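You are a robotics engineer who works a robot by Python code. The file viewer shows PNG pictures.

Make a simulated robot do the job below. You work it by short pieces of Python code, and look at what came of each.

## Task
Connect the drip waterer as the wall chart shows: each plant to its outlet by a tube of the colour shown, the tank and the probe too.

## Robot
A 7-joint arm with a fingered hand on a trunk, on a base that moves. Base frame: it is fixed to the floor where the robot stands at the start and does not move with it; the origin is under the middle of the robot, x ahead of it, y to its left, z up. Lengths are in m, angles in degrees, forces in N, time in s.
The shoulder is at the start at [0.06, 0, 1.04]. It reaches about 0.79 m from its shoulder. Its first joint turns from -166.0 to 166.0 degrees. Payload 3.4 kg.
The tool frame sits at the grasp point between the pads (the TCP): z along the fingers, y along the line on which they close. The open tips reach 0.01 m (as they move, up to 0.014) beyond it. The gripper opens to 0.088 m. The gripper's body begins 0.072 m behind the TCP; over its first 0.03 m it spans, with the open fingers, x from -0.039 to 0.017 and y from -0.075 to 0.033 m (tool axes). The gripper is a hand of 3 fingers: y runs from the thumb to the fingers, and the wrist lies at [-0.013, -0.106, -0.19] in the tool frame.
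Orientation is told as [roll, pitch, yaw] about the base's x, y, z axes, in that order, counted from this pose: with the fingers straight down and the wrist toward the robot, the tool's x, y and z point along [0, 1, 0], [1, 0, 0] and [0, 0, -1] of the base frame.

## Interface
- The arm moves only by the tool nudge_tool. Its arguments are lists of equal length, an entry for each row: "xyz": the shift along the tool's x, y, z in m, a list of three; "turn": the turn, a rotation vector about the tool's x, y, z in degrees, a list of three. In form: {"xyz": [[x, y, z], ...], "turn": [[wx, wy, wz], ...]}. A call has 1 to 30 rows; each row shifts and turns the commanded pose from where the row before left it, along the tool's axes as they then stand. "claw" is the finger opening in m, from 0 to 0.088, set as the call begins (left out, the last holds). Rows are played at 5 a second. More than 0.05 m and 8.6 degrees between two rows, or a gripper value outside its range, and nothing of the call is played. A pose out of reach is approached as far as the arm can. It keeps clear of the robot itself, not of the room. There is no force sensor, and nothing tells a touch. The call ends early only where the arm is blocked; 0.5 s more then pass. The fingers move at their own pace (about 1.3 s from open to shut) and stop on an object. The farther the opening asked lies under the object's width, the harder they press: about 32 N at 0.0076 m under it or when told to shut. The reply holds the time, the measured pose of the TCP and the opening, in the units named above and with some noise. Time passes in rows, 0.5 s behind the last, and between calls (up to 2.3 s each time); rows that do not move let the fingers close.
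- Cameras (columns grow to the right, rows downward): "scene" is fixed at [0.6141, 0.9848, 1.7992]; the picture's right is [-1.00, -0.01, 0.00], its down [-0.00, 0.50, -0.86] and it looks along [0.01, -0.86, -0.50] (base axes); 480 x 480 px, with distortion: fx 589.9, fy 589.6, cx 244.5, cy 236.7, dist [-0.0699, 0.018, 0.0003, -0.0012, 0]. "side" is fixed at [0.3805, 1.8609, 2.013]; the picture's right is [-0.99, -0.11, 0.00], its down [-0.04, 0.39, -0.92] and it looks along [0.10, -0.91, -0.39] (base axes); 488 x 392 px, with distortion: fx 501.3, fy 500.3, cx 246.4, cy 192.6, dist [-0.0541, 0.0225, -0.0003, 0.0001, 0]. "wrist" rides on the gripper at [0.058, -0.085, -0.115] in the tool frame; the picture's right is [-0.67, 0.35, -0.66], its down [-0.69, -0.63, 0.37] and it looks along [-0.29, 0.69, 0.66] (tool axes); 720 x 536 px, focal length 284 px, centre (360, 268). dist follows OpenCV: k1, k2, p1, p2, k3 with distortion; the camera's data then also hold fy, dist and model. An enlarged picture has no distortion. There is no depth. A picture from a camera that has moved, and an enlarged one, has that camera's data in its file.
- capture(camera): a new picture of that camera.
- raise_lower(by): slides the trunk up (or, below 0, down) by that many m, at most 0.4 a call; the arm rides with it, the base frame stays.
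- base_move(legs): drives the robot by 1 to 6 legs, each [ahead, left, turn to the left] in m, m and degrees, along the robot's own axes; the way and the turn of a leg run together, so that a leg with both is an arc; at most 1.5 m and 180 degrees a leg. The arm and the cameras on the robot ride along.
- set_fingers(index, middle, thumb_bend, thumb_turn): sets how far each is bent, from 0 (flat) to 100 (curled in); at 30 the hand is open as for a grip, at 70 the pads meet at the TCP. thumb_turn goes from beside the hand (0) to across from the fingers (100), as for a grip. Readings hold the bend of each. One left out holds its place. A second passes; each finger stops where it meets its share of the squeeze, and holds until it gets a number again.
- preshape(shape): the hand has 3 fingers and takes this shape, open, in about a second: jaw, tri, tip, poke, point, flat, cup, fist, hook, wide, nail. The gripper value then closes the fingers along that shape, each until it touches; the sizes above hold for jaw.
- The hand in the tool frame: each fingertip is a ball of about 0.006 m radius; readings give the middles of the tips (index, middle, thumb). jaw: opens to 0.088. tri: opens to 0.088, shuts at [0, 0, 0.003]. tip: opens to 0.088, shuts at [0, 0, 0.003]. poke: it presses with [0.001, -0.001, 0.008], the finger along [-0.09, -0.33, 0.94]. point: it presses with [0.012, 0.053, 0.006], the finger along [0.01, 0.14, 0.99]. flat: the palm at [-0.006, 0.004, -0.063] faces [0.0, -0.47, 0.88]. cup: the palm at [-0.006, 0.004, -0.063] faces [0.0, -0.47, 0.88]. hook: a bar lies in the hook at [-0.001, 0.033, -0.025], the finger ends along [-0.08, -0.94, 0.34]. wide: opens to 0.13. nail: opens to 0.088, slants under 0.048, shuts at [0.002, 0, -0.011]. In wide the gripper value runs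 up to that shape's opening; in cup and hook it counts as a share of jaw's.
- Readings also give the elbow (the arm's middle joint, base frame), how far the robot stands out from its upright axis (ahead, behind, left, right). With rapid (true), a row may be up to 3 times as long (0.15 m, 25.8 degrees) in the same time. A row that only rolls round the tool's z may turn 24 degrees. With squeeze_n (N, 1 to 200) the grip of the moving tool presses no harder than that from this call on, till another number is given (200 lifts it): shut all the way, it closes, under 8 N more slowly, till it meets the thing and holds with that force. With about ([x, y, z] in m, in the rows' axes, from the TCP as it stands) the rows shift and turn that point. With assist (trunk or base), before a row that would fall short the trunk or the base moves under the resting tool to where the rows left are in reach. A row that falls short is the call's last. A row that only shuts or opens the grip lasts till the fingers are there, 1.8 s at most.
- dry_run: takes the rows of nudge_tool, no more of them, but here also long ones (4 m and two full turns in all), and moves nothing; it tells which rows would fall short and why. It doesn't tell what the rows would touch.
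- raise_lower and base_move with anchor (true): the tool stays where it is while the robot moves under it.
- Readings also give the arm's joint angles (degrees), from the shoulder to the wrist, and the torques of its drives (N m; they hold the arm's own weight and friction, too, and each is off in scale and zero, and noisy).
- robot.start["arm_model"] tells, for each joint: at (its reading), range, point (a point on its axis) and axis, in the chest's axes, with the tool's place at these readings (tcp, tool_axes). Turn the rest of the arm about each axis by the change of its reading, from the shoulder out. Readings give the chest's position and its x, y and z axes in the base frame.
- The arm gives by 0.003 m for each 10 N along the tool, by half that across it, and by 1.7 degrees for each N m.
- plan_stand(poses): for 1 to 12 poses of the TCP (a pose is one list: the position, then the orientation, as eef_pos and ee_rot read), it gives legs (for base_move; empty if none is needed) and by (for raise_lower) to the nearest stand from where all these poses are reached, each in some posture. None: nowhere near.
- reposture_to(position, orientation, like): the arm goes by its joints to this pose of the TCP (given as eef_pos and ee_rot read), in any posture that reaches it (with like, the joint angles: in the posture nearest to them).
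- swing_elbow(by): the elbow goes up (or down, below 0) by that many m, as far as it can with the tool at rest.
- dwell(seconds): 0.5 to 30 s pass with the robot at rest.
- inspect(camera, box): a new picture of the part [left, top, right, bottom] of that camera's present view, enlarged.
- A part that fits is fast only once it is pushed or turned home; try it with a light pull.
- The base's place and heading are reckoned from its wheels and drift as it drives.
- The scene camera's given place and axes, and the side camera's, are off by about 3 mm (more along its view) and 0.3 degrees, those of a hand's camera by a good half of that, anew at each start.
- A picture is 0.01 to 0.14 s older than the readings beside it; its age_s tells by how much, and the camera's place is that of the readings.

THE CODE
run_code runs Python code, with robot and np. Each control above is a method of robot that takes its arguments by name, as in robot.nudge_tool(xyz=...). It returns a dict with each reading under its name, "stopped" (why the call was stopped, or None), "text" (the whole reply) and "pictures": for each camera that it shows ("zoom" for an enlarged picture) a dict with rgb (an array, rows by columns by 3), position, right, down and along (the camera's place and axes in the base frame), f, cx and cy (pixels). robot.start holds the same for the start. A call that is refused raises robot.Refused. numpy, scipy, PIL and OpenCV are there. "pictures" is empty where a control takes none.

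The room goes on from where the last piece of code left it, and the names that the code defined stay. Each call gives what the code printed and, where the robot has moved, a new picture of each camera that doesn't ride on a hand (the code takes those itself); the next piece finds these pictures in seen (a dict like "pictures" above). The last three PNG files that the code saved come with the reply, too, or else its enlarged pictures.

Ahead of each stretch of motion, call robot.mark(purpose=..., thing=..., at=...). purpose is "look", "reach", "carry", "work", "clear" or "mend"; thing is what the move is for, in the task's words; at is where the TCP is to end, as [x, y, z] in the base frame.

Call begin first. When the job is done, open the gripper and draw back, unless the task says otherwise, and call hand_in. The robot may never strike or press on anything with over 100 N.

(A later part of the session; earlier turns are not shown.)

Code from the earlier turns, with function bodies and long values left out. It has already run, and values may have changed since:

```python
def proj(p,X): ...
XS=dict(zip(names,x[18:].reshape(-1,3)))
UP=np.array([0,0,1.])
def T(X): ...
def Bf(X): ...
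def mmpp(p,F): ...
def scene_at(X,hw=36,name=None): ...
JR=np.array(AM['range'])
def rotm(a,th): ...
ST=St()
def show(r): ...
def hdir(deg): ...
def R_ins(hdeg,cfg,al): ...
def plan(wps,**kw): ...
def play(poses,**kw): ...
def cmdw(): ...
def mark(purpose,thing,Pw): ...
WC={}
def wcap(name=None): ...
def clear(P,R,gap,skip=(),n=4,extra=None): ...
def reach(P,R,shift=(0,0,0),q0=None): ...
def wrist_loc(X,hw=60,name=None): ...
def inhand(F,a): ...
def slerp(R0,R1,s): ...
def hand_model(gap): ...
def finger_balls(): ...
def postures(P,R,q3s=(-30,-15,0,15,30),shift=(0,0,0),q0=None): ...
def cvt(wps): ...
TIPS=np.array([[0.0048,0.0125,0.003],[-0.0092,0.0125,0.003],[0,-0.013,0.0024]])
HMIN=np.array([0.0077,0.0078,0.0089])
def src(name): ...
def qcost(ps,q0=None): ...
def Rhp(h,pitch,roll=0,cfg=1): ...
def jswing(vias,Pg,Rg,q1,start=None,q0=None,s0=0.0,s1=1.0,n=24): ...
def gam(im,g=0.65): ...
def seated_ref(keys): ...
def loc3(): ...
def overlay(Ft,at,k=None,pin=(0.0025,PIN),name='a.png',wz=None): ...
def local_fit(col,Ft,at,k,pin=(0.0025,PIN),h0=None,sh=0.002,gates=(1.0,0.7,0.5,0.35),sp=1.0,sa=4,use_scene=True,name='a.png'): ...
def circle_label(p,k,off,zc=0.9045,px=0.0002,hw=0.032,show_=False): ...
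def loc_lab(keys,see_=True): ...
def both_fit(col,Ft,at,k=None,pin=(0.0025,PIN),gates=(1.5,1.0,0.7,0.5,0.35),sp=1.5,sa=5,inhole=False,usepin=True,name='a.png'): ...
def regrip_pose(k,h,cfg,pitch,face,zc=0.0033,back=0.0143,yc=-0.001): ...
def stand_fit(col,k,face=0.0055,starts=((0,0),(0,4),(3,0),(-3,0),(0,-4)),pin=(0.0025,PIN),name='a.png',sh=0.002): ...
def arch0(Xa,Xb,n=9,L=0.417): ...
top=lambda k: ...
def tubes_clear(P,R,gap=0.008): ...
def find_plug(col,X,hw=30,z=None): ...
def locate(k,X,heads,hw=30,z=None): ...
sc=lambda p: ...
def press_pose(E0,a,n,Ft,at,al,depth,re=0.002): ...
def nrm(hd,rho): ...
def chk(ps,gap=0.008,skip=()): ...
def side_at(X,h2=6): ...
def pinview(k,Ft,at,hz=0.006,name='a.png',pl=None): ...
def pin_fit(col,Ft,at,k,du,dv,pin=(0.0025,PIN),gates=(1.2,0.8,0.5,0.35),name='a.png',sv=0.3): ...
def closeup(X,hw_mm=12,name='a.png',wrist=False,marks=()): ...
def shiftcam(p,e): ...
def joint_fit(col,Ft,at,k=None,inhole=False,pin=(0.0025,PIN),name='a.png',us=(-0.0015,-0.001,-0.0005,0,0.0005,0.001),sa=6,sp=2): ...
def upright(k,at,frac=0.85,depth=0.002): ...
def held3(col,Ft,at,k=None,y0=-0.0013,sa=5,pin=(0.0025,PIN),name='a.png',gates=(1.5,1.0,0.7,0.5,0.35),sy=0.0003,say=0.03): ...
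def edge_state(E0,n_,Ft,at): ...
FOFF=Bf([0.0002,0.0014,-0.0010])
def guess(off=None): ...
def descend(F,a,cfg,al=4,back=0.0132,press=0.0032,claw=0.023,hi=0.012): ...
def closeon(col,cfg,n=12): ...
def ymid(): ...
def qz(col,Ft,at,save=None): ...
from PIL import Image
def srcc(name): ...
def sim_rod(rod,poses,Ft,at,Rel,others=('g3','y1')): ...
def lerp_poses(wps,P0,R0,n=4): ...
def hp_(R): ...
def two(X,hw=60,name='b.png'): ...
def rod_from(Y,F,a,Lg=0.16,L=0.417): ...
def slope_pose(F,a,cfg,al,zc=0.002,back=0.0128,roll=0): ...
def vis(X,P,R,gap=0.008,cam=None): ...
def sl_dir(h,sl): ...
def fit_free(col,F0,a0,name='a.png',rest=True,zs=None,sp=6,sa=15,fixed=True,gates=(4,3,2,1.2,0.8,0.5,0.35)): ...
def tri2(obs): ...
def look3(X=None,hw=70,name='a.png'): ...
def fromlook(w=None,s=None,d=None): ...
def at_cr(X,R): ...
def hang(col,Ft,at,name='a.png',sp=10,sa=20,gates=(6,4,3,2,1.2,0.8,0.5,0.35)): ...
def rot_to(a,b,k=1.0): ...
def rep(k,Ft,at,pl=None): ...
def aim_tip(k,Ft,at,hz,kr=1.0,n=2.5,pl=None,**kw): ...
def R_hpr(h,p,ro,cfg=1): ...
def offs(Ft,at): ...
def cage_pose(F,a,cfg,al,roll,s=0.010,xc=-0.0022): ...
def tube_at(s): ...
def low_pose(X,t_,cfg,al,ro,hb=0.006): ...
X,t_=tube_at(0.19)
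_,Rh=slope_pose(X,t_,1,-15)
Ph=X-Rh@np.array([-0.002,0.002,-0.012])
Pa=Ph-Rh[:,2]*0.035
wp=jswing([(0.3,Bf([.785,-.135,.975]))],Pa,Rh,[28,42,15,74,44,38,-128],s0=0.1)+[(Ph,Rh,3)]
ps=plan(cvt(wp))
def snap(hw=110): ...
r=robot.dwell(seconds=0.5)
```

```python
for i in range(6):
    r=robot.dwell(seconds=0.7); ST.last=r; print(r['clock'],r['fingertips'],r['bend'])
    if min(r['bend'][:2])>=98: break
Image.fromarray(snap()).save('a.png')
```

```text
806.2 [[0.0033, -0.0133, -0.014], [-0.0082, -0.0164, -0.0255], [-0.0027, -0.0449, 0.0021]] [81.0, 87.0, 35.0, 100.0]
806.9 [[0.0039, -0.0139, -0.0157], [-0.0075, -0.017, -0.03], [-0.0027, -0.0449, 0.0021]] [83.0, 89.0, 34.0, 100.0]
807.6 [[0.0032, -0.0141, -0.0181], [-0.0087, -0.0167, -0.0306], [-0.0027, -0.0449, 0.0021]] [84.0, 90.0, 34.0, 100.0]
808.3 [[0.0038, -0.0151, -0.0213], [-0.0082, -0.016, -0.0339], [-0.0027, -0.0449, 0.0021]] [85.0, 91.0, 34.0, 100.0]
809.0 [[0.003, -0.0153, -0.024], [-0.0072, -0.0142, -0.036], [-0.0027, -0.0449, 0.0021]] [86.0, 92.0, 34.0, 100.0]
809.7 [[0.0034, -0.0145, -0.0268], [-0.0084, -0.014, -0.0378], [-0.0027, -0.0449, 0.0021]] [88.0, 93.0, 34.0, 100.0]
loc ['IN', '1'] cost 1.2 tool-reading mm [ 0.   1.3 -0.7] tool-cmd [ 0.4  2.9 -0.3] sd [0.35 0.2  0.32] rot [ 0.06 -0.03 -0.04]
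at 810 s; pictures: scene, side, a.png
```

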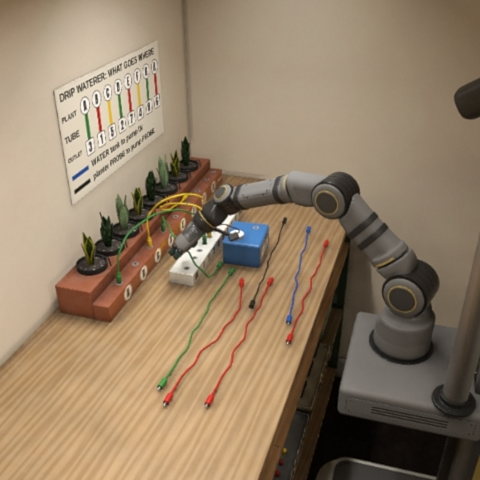

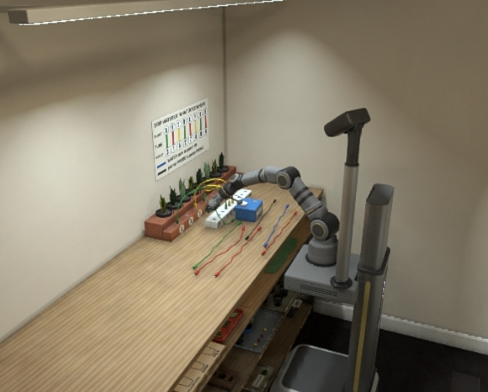

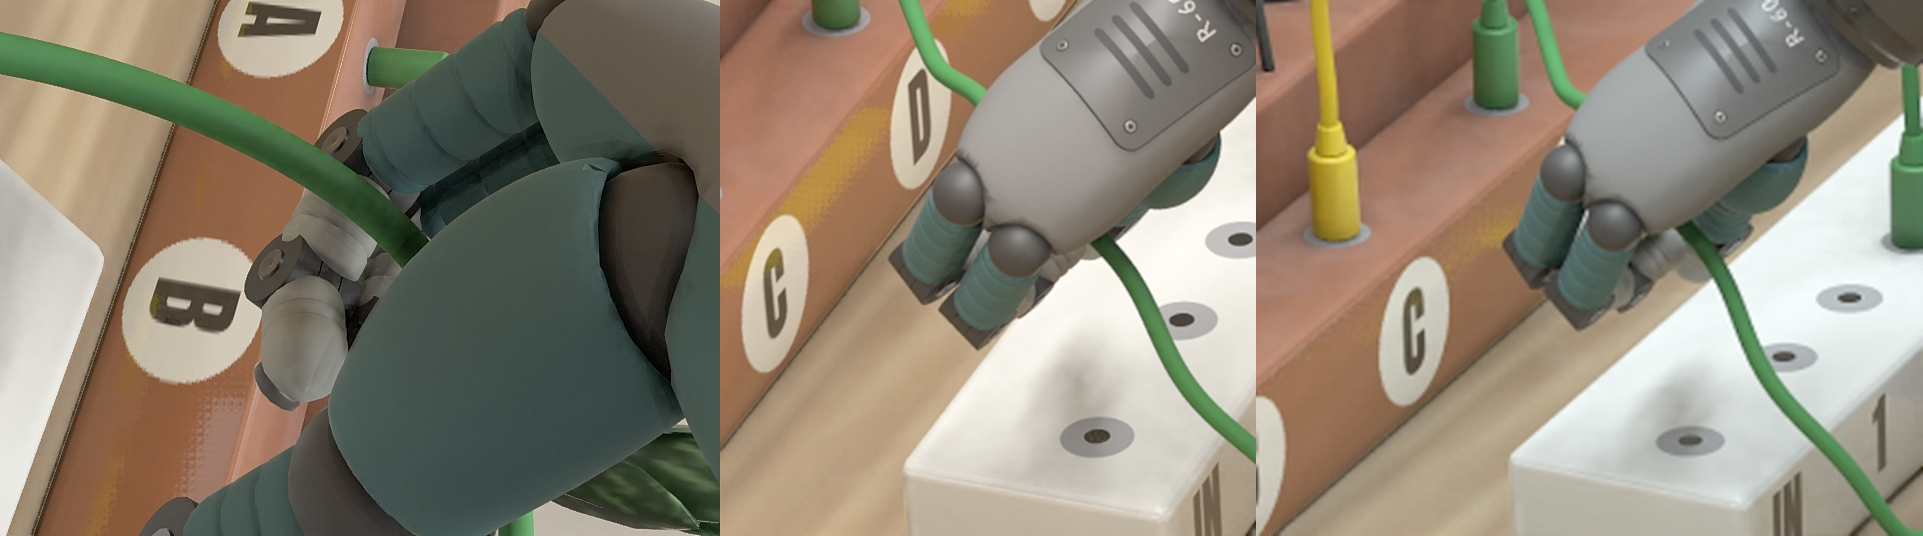

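```python
Pc,Rc=cmdw(); r=play(plan([(Pc+Bf([-0.015,0.012,0.004])-Bf([0,0,0]),Rc,4)]),squeeze_n=20)
r=robot.dwell(seconds=1.0); ST.last=r; print(r['clock'],r['fingertips'],r['bend'])
Image.fromarray(snap()).save('a.png')
```

```text
t 811.5 stopped None TCP(dtz) [ 0.8617 -0.0875  0.959 ] off cmd mm [ 0.9  1.4 -0.8] deg [-0.   0.  -0.2] gap 0.0463
  q [17.2, 37.5, 0.1, 79.0, 57.5, 40.6, -134.4] tq [0.0, -10.71, 0.65, -6.83, 0.25, 0.25, 0.09] elbow [ 0.4484 -0.0571  1.2295] tips [[0.0033, -0.0083, -0.0457], [-0.0079, -0.0054, -0.0482], [-0.0027, -0.0449, 0.0021]] [98.0, 100.0, 34.0, 100.0]
812.7 [[0.004, -0.004, -0.0475], [-0.0079, -0.0054, -0.0482], [-0.0027, -0.0449, 0.0021]] [100.0, 100.0, 34.0, 100.0]
loc ['IN', '1', 'B'] cost 2.7 tool-reading mm [-0.   1.8  0.6] tool-cmd [ 0.9  3.2 -0.2] sd [0.27 0.2  0.26] rot [ 0.13 -0.09  0.19]
at 813 s; pictures: scene, side, a.png
```

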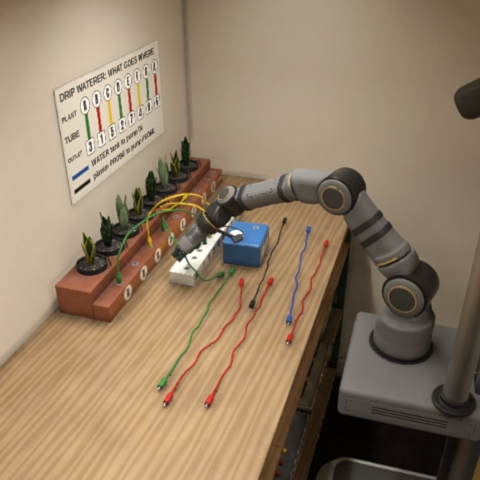

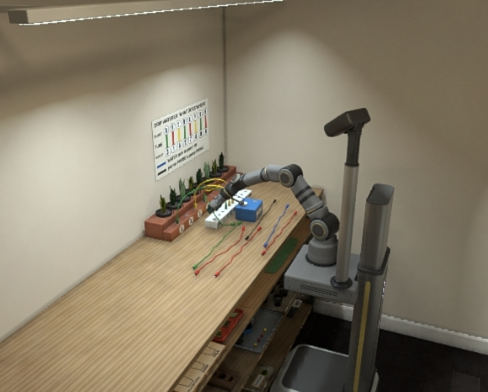

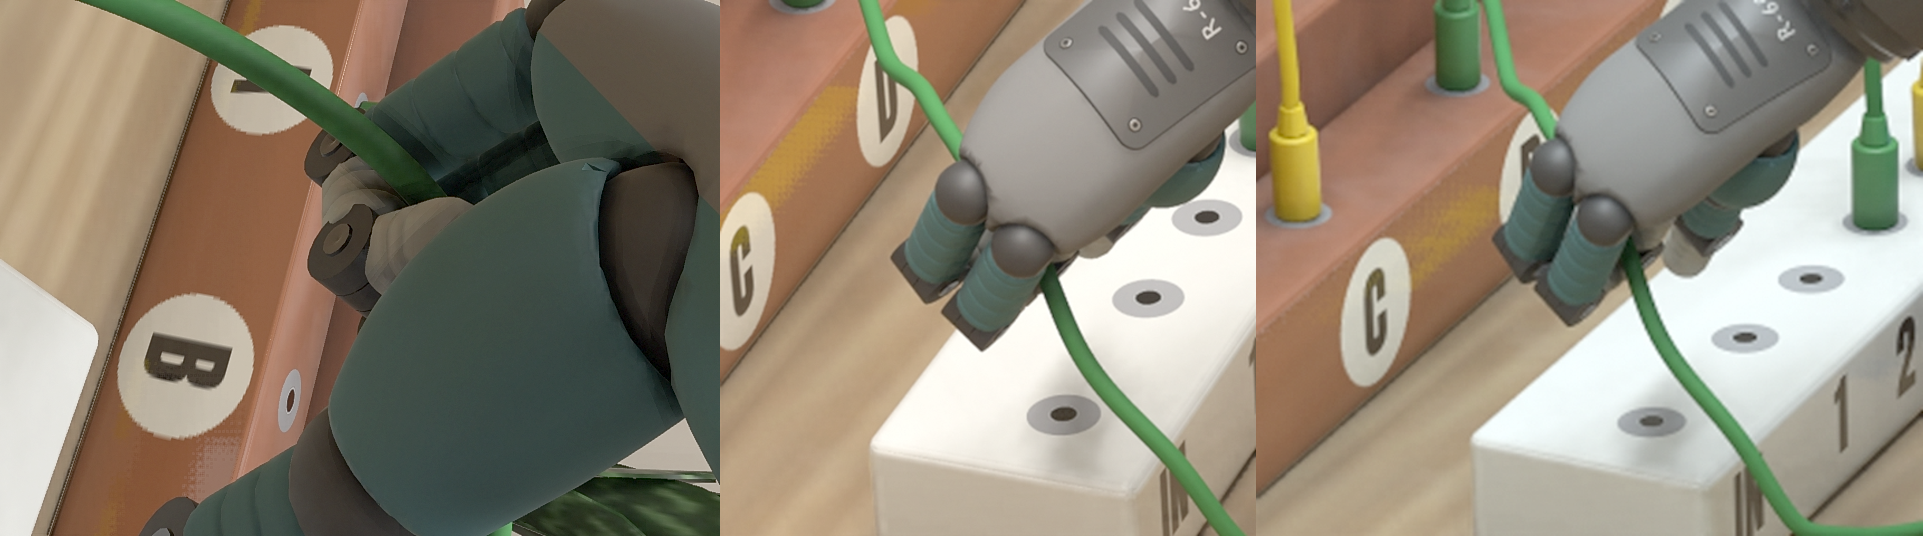

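```python
Pw,Rw=WC['tool']; X=Pw+Rw@np.array([0.01,0.003,-0.04]); wz=wrist_loc(X,60)
im=Image.fromarray(np.asarray(gam(wz['rgb']))).resize((1440,1072),Image.LANCZOS)
from PIL import ImageDraw
dr=ImageDraw.Draw(im)
for y in range(-20,31,10):
    for z in range(-60,-19,10):
        u,v=proj(wz,Pw+Rw@np.array([0.0125,y/1000,z/1000])); dr.ellipse([2*u-3,2*v-3,2*u+3,2*v+3],fill=(255,255,0)); dr.text((2*u+5,2*v),f'{y},{z}',fill=(255,255,0))
for tp in ST.last['fingertips'][:2]:
    C=Pw+Rw@np.array(tp); u,v=proj(wz,C); rr=2*6/mmpp(wz,C); dr.ellipse([2*u-rr,2*v-rr,2*u+rr,2*v+rr],outline=(255,0,0))
im.save('a.png'); two(Bf([.84,-.14,.93]),45)
```

```text
at 813 s; pictures: a.png, b.png
```

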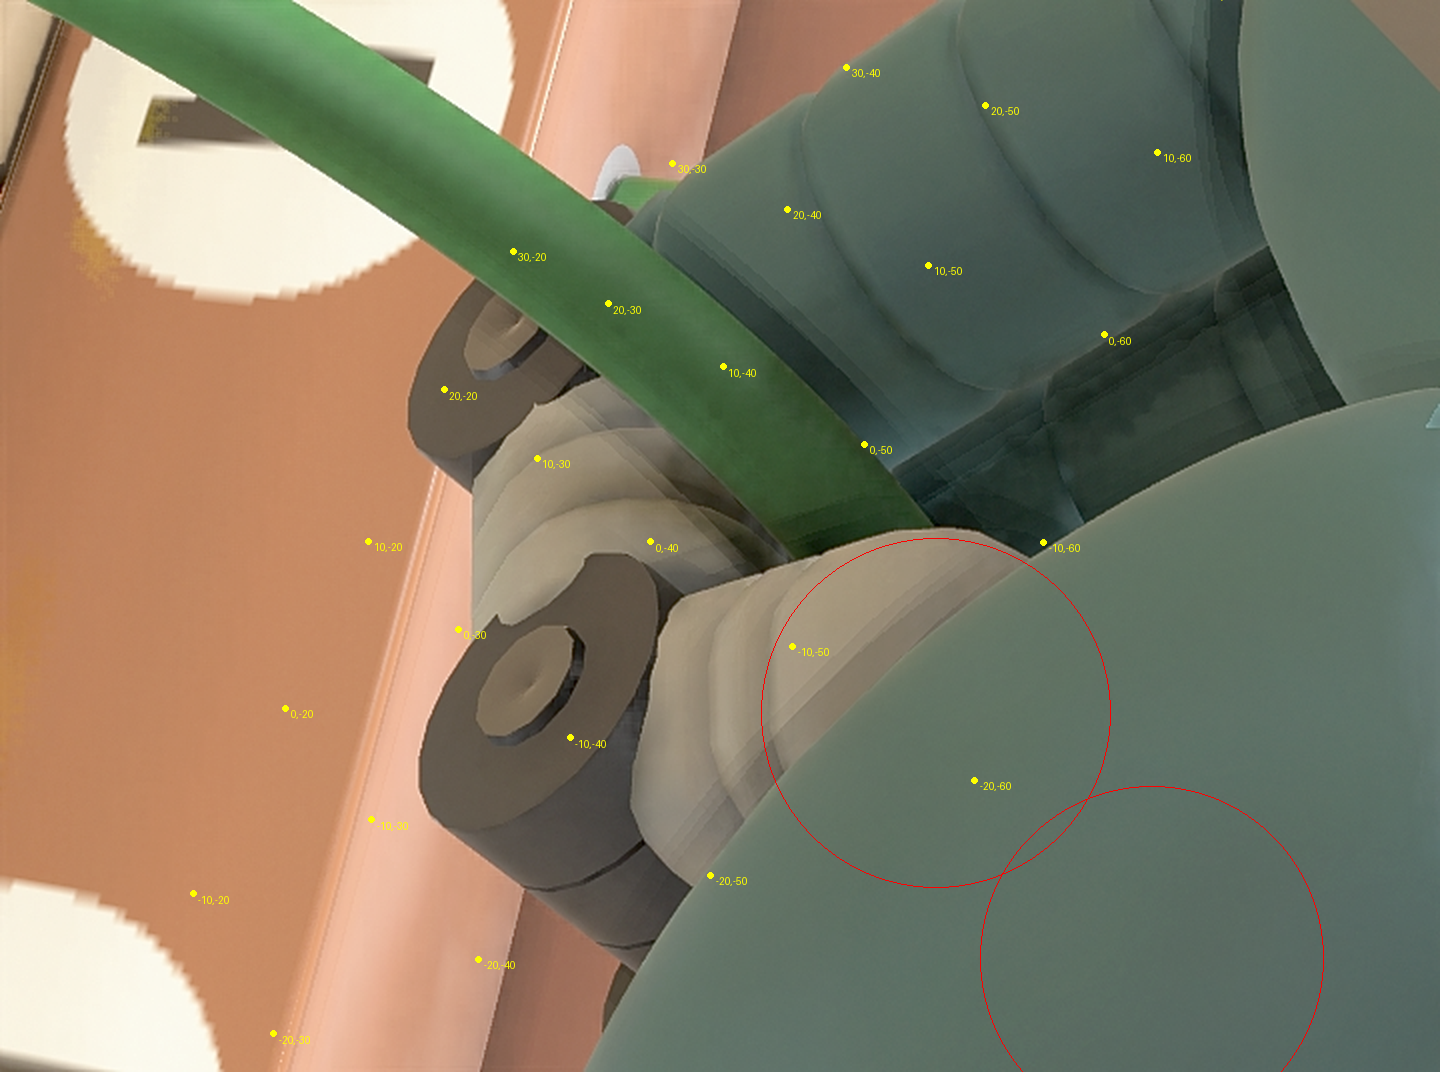

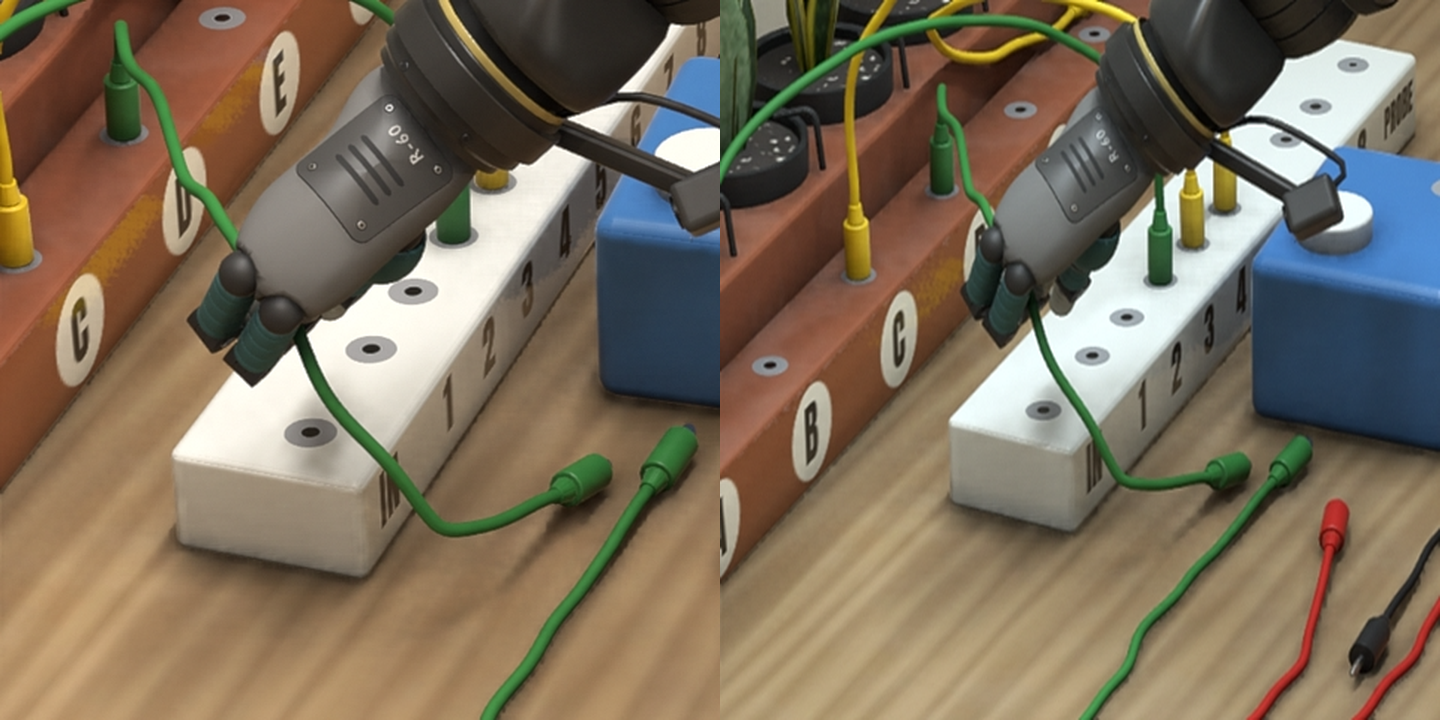

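```python
_hm0=hand_model if '_hm0' not in globals() else _hm0
def hand_model(gap):
    if gap>=0: return _hm0(gap)
    V=lambda *a:np.array(a,float)/1000
    it,idp,ip,im=V(4,-4,-47.5),V(5,-4.8,-34.8),V(7,16.8,-29.5),V(9,25.5,-64); mt,mdp,mp,mm=V(-8,-5.4,-48.2),V(-9,-8,-34.5),V(-12,15,-25),V(-16,25.5,-64)
    tt,ti,tm,tb=V(-2.7,-45,2),V(-2,-42.5,-13),V(0,-36,-40),V(0,-20,-64)
    caps=[('itip',it,idp,0.0062),('index',idp,ip,0.007),('index',ip,im,0.008),('ttip',tt,tt,0.0068),('thumb',tt*0.3+ti*0.7,ti,0.0072),('thumb',ti,tm,0.008),('thumb',tm*0.6+tb*0.4,tb,0.012),('mtip',mt,mdp,0.0062),('mid',mdp,mp,0.007),('mid',mp,mm,0.008),
     ('palm',V(3,12,-75),V(0,-35,-100),0.015),('palm',V(-16,12,-75),V(-21,-35,-100),0.015),('flange',V(-13,-56,-124),V(-13,-80,-155),0.036),('wrist',V(-13,-106,-190),V(-13,-106,-190),0.046),('cam',V(62,-95,-123),V(62,-95,-123),0.021),('cam',V(62,-95,-123),V(10,-70,-125),0.01)]
    C=[];Rr=[];N=[]
    for n,a,b,r in caps:
        for u in (np.linspace(0,1,5) if np.linalg.norm(a-b)>0 else [0]): C.append(a+(b-a)*u);Rr.append(r);N.append(n)
    return np.array(C),np.array(Rr),N
def R_fist(h,tilt,cfg=1):
    R=R_ins(h,cfg,0); u=R@np.array([0,-0.7,-0.714]); return rotm(np.cross(u,UP)/np.linalg.norm(np.cross(u,UP)),np.radians(tilt))@R
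def fist_pose(k,h,tilt,Ft,face=0.0,cfg=1):
    R=R_fist(h,tilt,cfg); return XS[k]+UP*face-R@Ft,R
Ff=np.array([0.028,0.008,-0.046])
for k,hs in (('2',(-130,-115,-100,-85,-70)),('1',(-100,-85,-70,-55)),('T',(-70,-40))):
    for h in hs:
        P,R=fist_pose(k,h,8,Ff,0.005); ps_=postures(P,R,q3s=(0,20))
        print(k,h,reach(P,R)[0],[np.round(q).astype(int).tolist() for q in ps_[:2]],clear(P,R,-1,n=3))
Pw,Rw=WC['tool']; Xp=Pw+Rw@np.array([0.004,0.006,-0.044]); print(T(Xp),T(XS['D']),np.linalg.norm(Xp-XS['D']-UP*0.032),T(Rw[:,0]))
```

```text
2 -130 0.583 [] [('cam-pump', -14.5), ('ttip-tank', -4.5), ('thumb-tank', 2.0)]
2 -115 0.538 [[3, 65, 0, 55, 89, -73, -151], [13, 67, 20, 55, 73, -81, -152]] [('thumb-tank', -6.5), ('ttip-tank', -6.2), ('mid-tube3', 1.0)]
2 -100 0.496 [[5, 55, 0, 75, 75, -61, -139], [18, 57, 20, 75, 62, -69, -143]] [('ttip-tank', -5.5), ('thumb-tank', -2.4), ('mid-tube3', 2.1)]
2 -85 0.463 [[9, 49, 0, 87, 54, -51, -126], [24, 51, 20, 87, 47, -58, -133]] [('ttip-tank', 7.1), ('thumb-tank', 7.1), ('mid-tube3', 7.4)]
2 -70 0.441 [[14, 45, 0, 94, 28, -44, -109], [30, 47, 20, 94, 25, -49, -121]] [('cam-table', 8.9), ('mid-tube3', 10.2), ('index-plug3', 10.8)]
1 -100 0.495 [[0, 55, 0, 75, 78, -64, -140], [13, 57, 20, 75, 65, -73, -143]] [('ttip-tank', 1.1), ('cam-table', 8.9), ('thumb-tank', 11.3)]
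1 -85 0.459 [[4, 48, 0, 88, 59, -54, -128], [19, 50, 20, 88, 51, -62, -134]] [('ttip-tank', 7.6), ('thumb-tank', 8.8), ('cam-table', 8.9)]
1 -70 0.434 [[9, 44, 0, 96, 34, -47, -112], [25, 46, 20, 96, 31, -52, -123]] [('cam-table', 8.9), ('index-pump', 15.1), ('palm-pump', 17.1)]
1 -55 0.424 [[15, 42, 0, 99, 5, -44, -94], [31, 44, 20, 99, 5, -45, -108]] [('ttip-plug3', 0.2), ('ttip-tube3', 2.0), ('cam-table', 8.9)]
T -70 0.365 [[37, 28, 0, 115, -5, -46, -88], [55, 30, 20, 115, -4, -45, -99]] [('index-tank', 15.1), ('palm-tank', 17.0), ('palm-cap', 21.3)]
T -40 0.406 [[49, 35, 0, 104, -59, -56, -57], [66, 36, 20, 104, -64, -49, -62]] [('index-tank', 15.1), ('palm-tank', 17.0), ('itip-tank', 21.5)]
[ 0.8368 -0.0707  0.9923] [ 0.9822 -0.2618  0.93  ] 0.24194974459701168 [-0.7482  0.3194 -0.5815]
at 813 s; pictures: none, as the robot has not moved
```

```python
PK=np.array([0.004,0.007,-0.045])
def fist_at(Xp,h,pitch): R=R_ins(h,1,pitch); return Xp-R@PK,R
Dtop=XS['D']+UP*0.032; Xg=Dtop+hdir(135)*0.375; Xg[2]=0.99
Pg,Rg=fist_at(Xg,-45,45); ps=plan(cvt([(Pg,Rg,13)])); chk(ps,-1)
mark('mend','green plug for outlet 2',Pg); free0=np.array(ST.last['joint torques'])
r=play(ps)
def snapf(hw=130,name='a.png',off=(0.025,0.007,-0.045)):
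    guess(); Pw,Rw=WC['tool']; X=Pw+Rw@np.array(off); a=wrist_loc(X,hw); b=scene_at(X,26); c=side_at(X,15)
    Image.fromarray(np.hstack([np.asarray(Image.fromarray(np.asarray(gam(q['rgb']))).resize((int(q['rgb'].shape[1]*536/q['rgb'].shape[0]),536))) for q in (a,b,c)])).save(name); return a,b,c
snapf(); two(Bf([.84,-.12,.97]),75)
```

```text
qcost (np.float64(35.17872191841403), np.float64(431.52170517444785), np.float64(12.910008714163084), 0.02465447735120471, [-72, 22, -80, 130, 125, 23, -172])
sim (15, [('ttip-pump', 33.1), ('thumb-pump', 40.9), ('index-pump', 54.2), ('itip-pump', 58.9), ('mid-pump', 64.7)], [-72, 22, -80, 130, 125, 23, -172], 0.0153)
tubes {'g3': ('palm', 95.1), 'y2': ('ttip', 143.2), 'y1': ('flange', 96.8), 'g1': ('mid', 22.2)}
t 816.2 stopped None TCP(dtz) [ 0.7374 -0.0244  0.9625] off cmd mm [1.1 3.1 0.5] deg [ 0.3  0.  -0. ] gap 0.0507
  q [-70.8, 20.0, -77.4, 129.1, 124.6, 21.1, -173.0] tq [-0.43, -3.51, -1.07, -5.45, 0.16, 0.44, 0.0] elbow [0.335  0.0747 1.2862] tips [[0.004, -0.004, -0.0475], [-0.0079, -0.0054, -0.0482], [-0.0027, -0.0449, 0.0021]] [100.0, 100.0, 34.0, 100.0]
loc ['1', 'B'] cost 0.8 tool-reading mm [-0.8  0.8  0.7] tool-cmd [0.3 3.9 1.2] sd [0.45 0.88 0.64] rot [ 0.05 -0.08  0.1 ]
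at 816 s; pictures: scene, side, a.png, b.png
```

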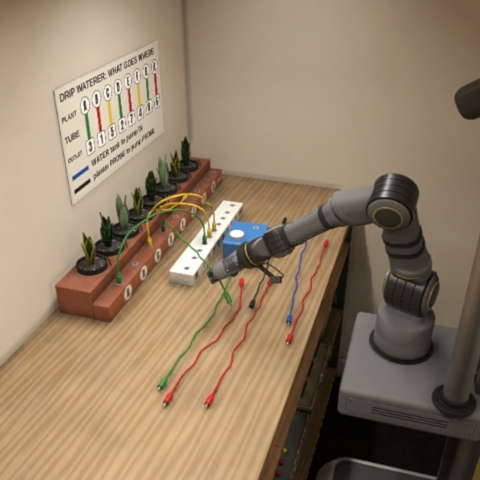

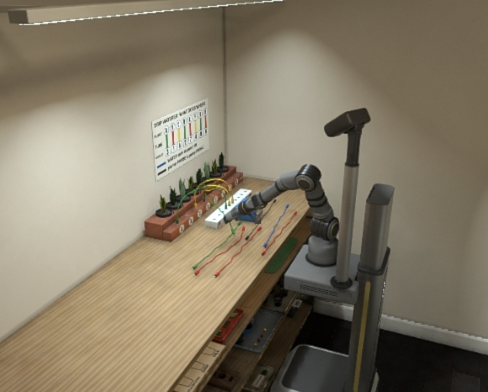

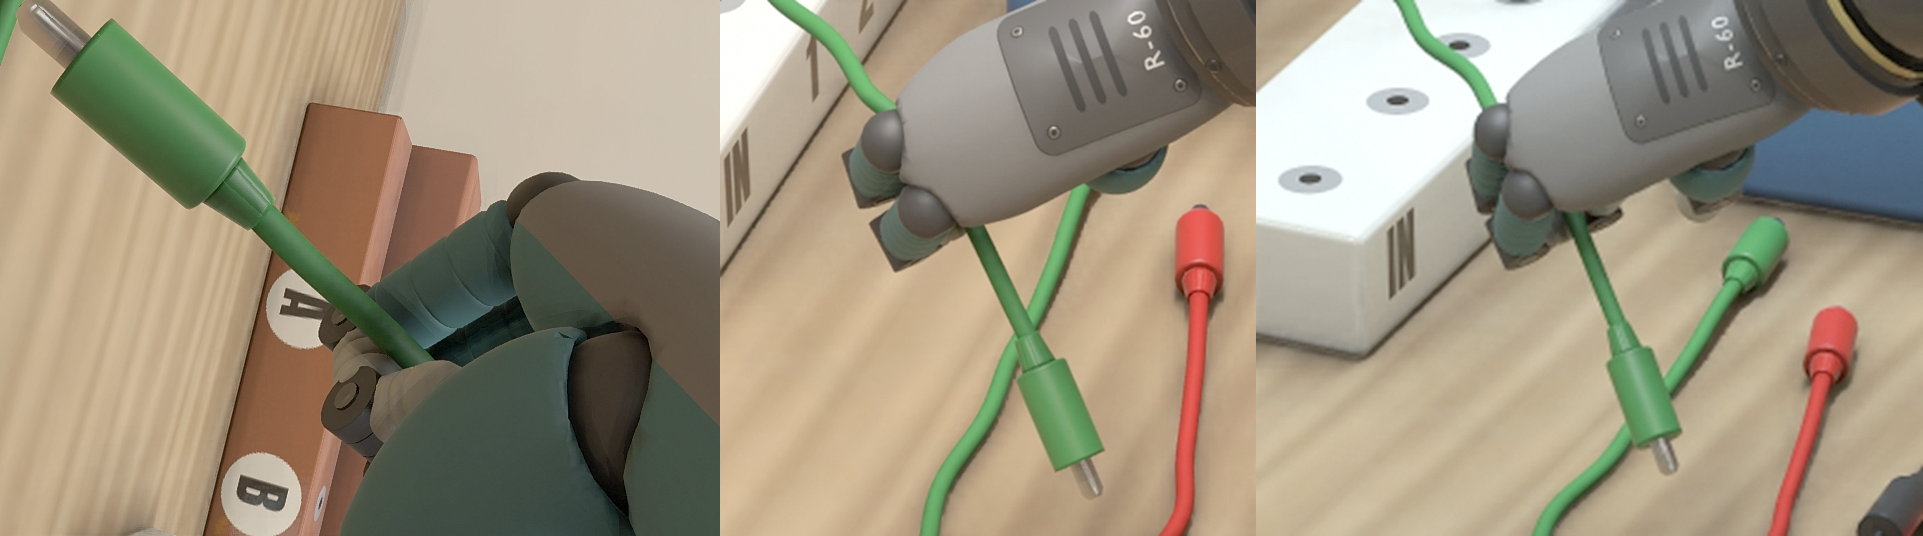

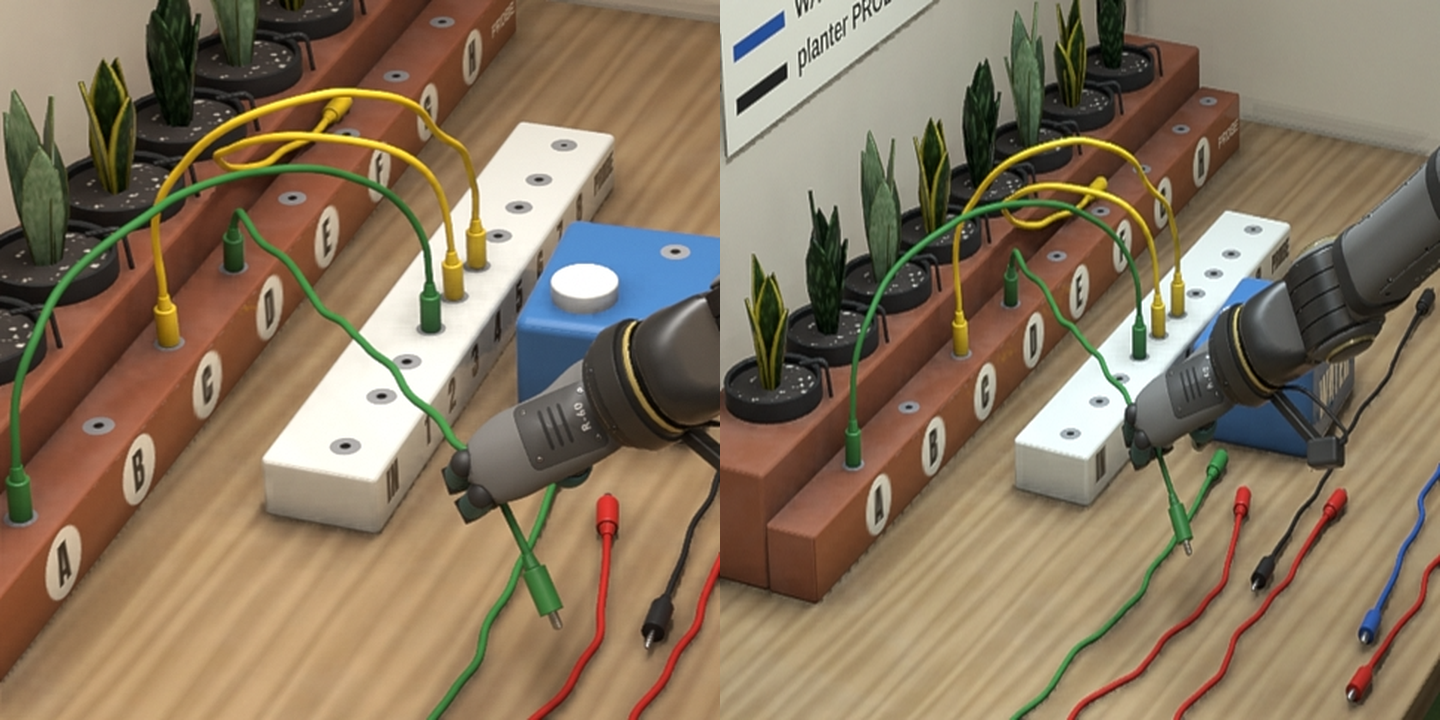

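```python
print(src('track')); 
Pw,Rw=WC['tool']
Ft,at=hang('g',np.array([0.075,0.012,-0.03]),np.array([0.97,0.05,0.24]),sp=25,sa=30,gates=(14,10,6,4,3,2,1.2,0.8,0.5))
for hd,L in ((118,0.412),):
  for h,p in ((-62,35),(-62,25),(-70,30)):
    Xg=Dtop+hdir(hd)*L; Xg[2]=0.985; Pg,Rg=fist_at(Xg,h,p); print(h,p,reach(Pg,Rg),[np.round(q).astype(int).tolist() for q in postures(Pg,Rg,q3s=(-40,0,20))[:4]],clear(Pg,Rg,-1,n=2))
```

```text
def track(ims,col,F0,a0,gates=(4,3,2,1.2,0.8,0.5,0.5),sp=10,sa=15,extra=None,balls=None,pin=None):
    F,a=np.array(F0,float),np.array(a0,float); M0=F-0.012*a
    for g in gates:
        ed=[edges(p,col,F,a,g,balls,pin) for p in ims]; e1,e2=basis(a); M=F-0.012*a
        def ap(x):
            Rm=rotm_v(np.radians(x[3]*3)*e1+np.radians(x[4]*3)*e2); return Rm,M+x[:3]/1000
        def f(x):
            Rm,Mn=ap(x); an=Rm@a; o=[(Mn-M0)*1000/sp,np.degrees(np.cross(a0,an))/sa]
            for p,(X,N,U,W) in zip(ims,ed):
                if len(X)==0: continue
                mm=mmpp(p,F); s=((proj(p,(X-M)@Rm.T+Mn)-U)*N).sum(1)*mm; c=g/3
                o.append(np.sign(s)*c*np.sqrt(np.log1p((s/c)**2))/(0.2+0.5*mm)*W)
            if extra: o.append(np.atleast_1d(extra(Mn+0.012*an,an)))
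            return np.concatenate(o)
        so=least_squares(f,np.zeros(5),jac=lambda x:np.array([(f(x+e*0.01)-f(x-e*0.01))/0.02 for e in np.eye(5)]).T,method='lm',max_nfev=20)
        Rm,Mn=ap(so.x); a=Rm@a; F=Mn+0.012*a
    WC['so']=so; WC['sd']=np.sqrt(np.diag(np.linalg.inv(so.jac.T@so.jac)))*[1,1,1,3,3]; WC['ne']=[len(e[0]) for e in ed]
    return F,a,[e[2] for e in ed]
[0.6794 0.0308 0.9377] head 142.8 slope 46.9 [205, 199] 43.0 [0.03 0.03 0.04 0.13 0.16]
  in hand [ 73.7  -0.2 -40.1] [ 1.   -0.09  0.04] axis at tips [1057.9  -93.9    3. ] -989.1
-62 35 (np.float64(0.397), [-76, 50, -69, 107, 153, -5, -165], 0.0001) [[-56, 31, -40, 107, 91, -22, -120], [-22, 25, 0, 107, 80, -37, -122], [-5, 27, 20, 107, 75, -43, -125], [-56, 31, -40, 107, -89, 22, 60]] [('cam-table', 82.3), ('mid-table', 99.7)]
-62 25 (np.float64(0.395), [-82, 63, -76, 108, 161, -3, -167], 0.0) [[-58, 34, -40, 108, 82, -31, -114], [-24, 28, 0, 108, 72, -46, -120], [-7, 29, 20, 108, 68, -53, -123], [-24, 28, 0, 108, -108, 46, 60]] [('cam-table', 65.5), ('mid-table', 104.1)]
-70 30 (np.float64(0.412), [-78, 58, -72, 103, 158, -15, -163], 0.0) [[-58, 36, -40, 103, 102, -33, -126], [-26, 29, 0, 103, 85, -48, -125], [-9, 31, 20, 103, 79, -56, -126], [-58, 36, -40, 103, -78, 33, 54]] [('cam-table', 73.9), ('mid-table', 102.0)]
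at 816 s; pictures: a.png
```

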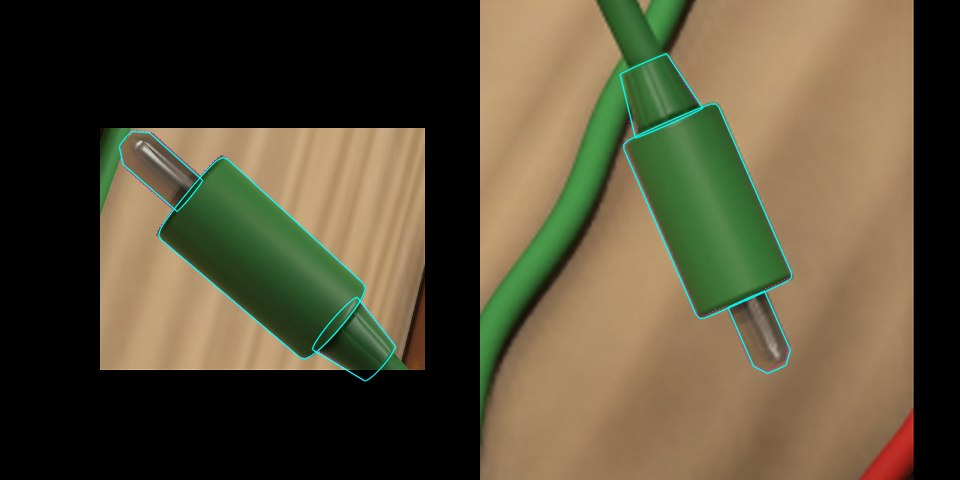

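```python
Xg=Dtop+hdir(118)*0.405; Xg[2]=0.985; Pg,Rg=fist_at(Xg,-64,30)
wp=jswing([],Pg,Rg,[-23,27,0,107,78,-42,-122],n=12)
print([round(float(np.linalg.norm(P+R@PK-Dtop)),3) for P,R,_ in wp]); print([hp_(R) for P,R,_ in wp[::3]])
wp=[(P,R,0.8) for P,R,_ in wp]; ps=plan(cvt(wp)); chk(ps,-1)
if qcost(ps)[0]<25 and max(np.linalg.norm(P+R@PK-Dtop) for P,R,_ in wp)<0.41:
    mark('mend','green plug for outlet 2',Pg); r=play(ps); snapf(110,'b.png'); Ft,at=hang('g',Ft-np.array([0.029,0,0]),at,sp=15,sa=20,gates=(8,6,4,3,2,1.2,0.8,0.5))
```

```text
[0.376, 0.377, 0.379, 0.381, 0.383, 0.386, 0.389, 0.392, 0.395, 0.399, 0.402, 0.406]
[[-47, 47, -1, -46], [-56, 45, -6, -50], [-62, 39, -8, -56], [-64, 33, -5, -61]]
qcost (np.float64(7.1292414724536215), np.float64(212.24849992892942), np.float64(0.7623557484850748), 9.745954835233269e-05, [-75, 50, -66, 106, 115, -11, -129])
sim (11, [('cam-table', 73.9), ('mid-table', 100.6), ('mtip-table', 106.7), ('palm-table', 107.4), ('ttip-pump', 109.1)], [-75, 50, -66, 106, 115, -11, -129], 0.0001)
tubes {'g3': ('mid', 170.1), 'y2': ('ttip', 252.8), 'y1': ('ttip', 245.9), 'g1': ('ttip', 99.8)}
t 819.7 stopped None TCP(dtz) [0.8052 0.0551 0.9685] off cmd mm [1.7 0.5 1.5] deg [ 0.1  0.1 -0.2] gap 0.0507
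  q [-81.1, 72.6, -84.2, 105.7, 71.4, 13.3, -67.7] tq [-0.04, -8.26, -4.88, -2.18, 0.02, -0.86, 0.0] elbow [0.3443 0.2397 1.1184] tips [[0.004, -0.004, -0.0475], [-0.0079, -0.0054, -0.0482], [-0.0027, -0.0449, 0.0021]] [100.0, 100.0, 34.0, 100.0]
loc [] cost 0 tool-reading mm [-0.5  0.6  0.5] tool-cmd [1.2 1.1 2. ] sd [1. 1. 1.] rot [0. 0. 0.]
[0.7821 0.0956 0.9439] head -158.1 slope 79.0 [51, 47] 14.6 [0.11 0.11 0.2  0.51 1.16]
  in hand [ 41.6  -2.2 -28.2] [ 0.86 -0.19  0.48] axis at tips [ 98. -15.   3.] -65.7
at 820 s; pictures: scene, side, b.png, a.png
```

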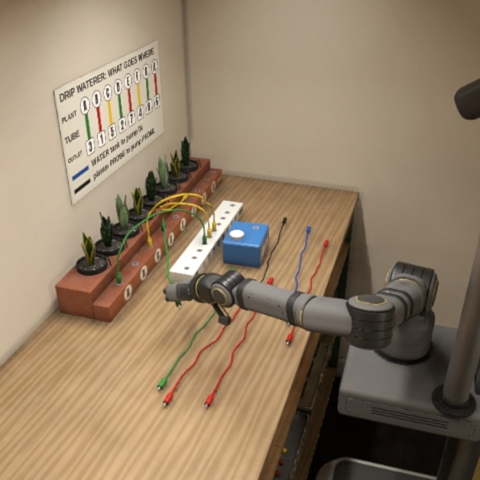

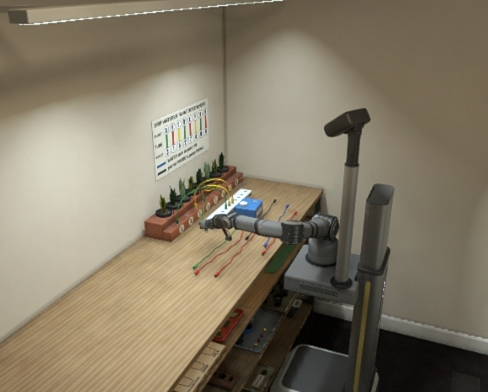

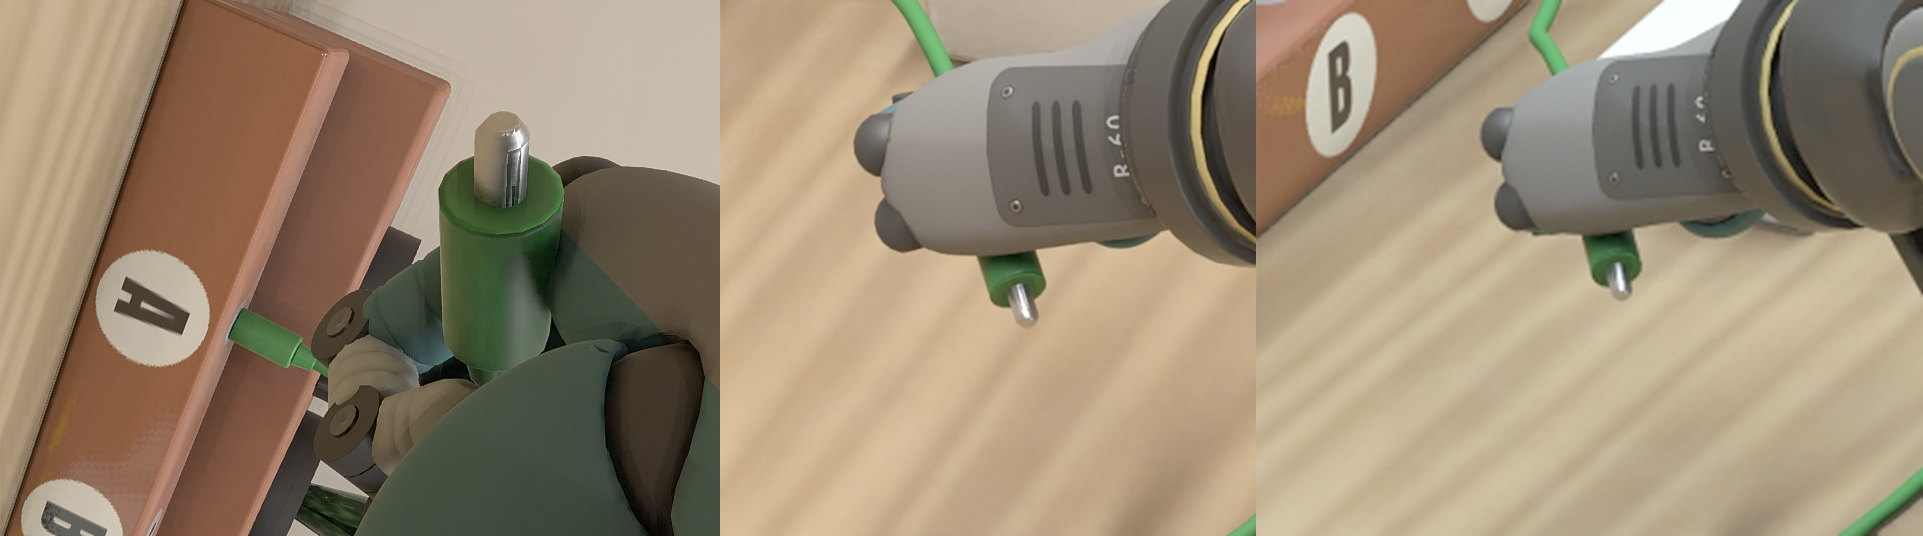

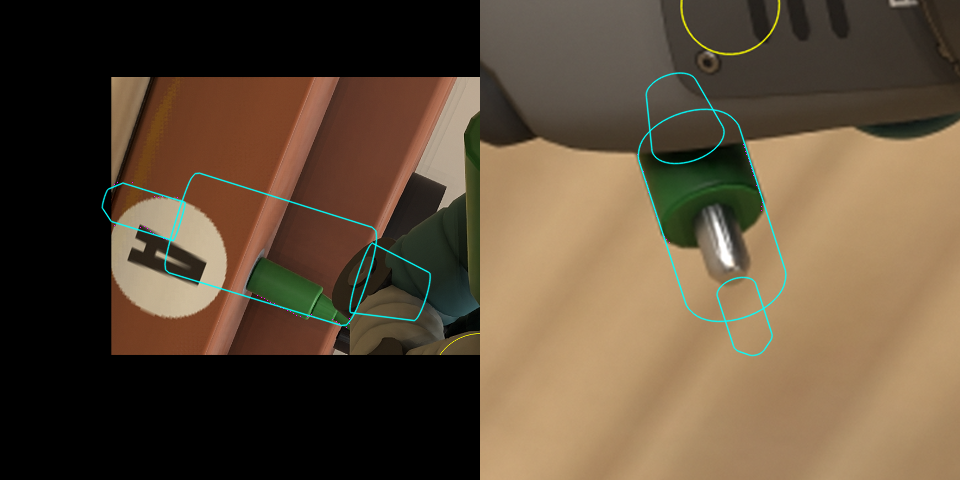

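```python
def fist_balls():
    C,Rr,N=hand_model(-1); m=[n not in('cam','wrist','flange') for n in N]; return C[m],Rr[m]
_fb0=finger_balls if '_fb0' not in globals() else _fb0
def finger_balls(): return fist_balls() if ST.last['bend'][0]>85 else _fb0()
def fistfit(col,Ft,at,name='a.png',sp=6,sa=20,gates=(4,3,2,1.2,0.8,0.5,0.35),fixed=True):
    Pw,Rw=WC['tool']; at=np.array(at,float); at/=np.linalg.norm(at); F,a=fit_free(col,Pw+Rw@np.array(Ft),Rw@at,rest=False,sp=sp,sa=sa,gates=gates,name=name,fixed=fixed); Ft,at=inhand(F,a)
    print('  in hand',np.round(Ft*1000,1),np.round(at,2),'shoulder',np.round((Ft-0.024*at)*1000,1),'cone end',np.round((Ft-0.032*at)*1000,1)); return Ft,at
at0=np.array([0.68,-0.15,-0.72]); Ft,at=fistfit('g',np.array([0.014,0.006,-0.056])+0.024*at0,at0,gates=(6,4,3,2,1.2,0.8,0.5))
for p in (55,70,85):
    Pg,Rg=fist_at(Xg,-62,p); print(p,reach(Pg,Rg),[np.round(q).astype(int).tolist() for q in postures(Pg,Rg,q3s=(-40,0))[:4]])
print(JR.T)
```

```text
[0.7717 0.1235 0.9774] head 127.5 slope 19.9 [94, 91] 22.4 [0.09 0.06 0.06 0.22 0.4 ]
  in hand [ 27.1   0.6 -70.6] [ 0.75 -0.19 -0.63] shoulder [  9.1   5.2 -55.5] cone end [  3.1   6.7 -50.4]
55 (np.float64(0.409), [-71, 51, -75, 104, 76, 23, -78], 0.0) [[-15, 23, 0, 104, 111, -20, -145], [-49, 28, -40, 104, -21, 10, -1], [-15, 23, 0, 104, -69, 20, 36]]
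70 (np.float64(0.421), [-63, 47, -72, 100, 77, 35, -76], 0.0) [[-43, 28, -40, 100, 38, 19, -54], [-10, 23, 0, 100, -16, 16, -10], [-43, 28, -40, 100, -142, -19, 126], [-10, 23, 0, 100, 164, -16, 170]]
85 (np.float64(0.434), [-54, 45, -67, 96, 80, 47, -73], 0.0) [[-37, 31, -40, 96, 57, 33, -65], [-6, 25, 0, 96, 24, 24, -43], [-37, 31, -40, 96, -123, -33, 115], [-6, 25, 0, 96, -156, -24, 137]]
[[-164.  -84. -147.    2. -164. -115. -172.]
 [ 164.  118.  147.  147.  164.  115.  172.]]
at 820 s; pictures: a.png
```

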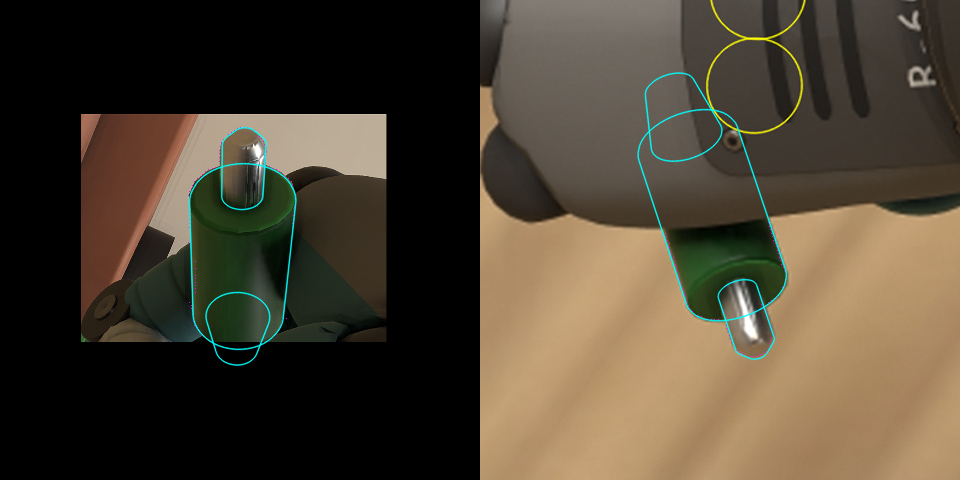

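```python
Xg=Dtop+hdir(118)*0.402; Xg[2]=0.985; Pg,Rg=fist_at(Xg,-62,88); Pw,Rw=WC['tool']; X0=Pw+Rw@PK
wp=[(X0+(Xg-X0)*min(1,2*u)-slerp(Rw,Rg,u)@PK,slerp(Rw,Rg,u),1) for u in np.linspace(0,1,9)[1:]]
ps=plan(cvt(wp)); chk(ps,-1); mark('mend','green plug for outlet 2',Pg); r=play(ps)
if abs(r['joint angles'][2])>30:
    r=robot.swing_elbow(by=0.2); ST.last=r; show(r)
snapf(110,'b.png')
```

```text
qcost (np.float64(5.800465938665454), np.float64(144.30753504731143), np.float64(13.1607808954838), 2.1365729395241555e-05, [-52, 45, -66, 95, 81, 50, -73])
sim (10, [('cam-table', 79.1), ('mid-table', 79.7), ('mtip-table', 90.9), ('palm-table', 108.7), ('ttip-pump', 139.0)], [-52, 45, -66, 95, 81, 50, -73], 0.0)
tubes {'g3': ('mid', 167.2), 'y2': ('flange', 305.2), 'y1': ('flange', 241.3), 'g1': ('ttip', 127.9)}
t 822.3 stopped None TCP(dtz) [0.7911 0.0841 0.9427] off cmd mm [1.4 0.5 1.5] deg [ 0.2 -0.2 -0.3] gap 0.0503
  q [-52.4, 46.4, -67.3, 94.5, 81.6, 50.9, -72.1] tq [0.44, -8.68, -3.14, -5.57, 0.22, 0.08, 0.13] elbow [0.4196 0.134  1.2123] tips [[0.0044, -0.0047, -0.0472], [-0.0079, -0.0054, -0.0482], [-0.0027, -0.0449, 0.0021]] [100.0, 100.0, 34.0, 100.0]
t 823.8 stopped None TCP(dtz) [0.7913 0.0855 0.9419] off cmd mm [1.6 2.  0.7] deg [ 0.1 -0.2 -0.3] gap 0.0506
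  q [-23.7, 28.2, -24.1, 94.6, 47.6, 31.4, -58.5] tq [0.53, -9.78, -0.21, -6.68, 0.08, -0.25, 0.12] elbow [0.4138 0.0453 1.2573] tips [[0.004, -0.0043, -0.0485], [-0.0079, -0.0054, -0.0482], [-0.0027, -0.0449, 0.0021]] [100.0, 100.0, 34.0, 100.0]
loc [] cost 0 tool-reading mm [-0.2 -1.6 -0.3] tool-cmd [1.4 0.4 0.5] sd [1. 1. 1.] rot [0. 0. 0.]
at 824 s; pictures: scene, side, b.png
```

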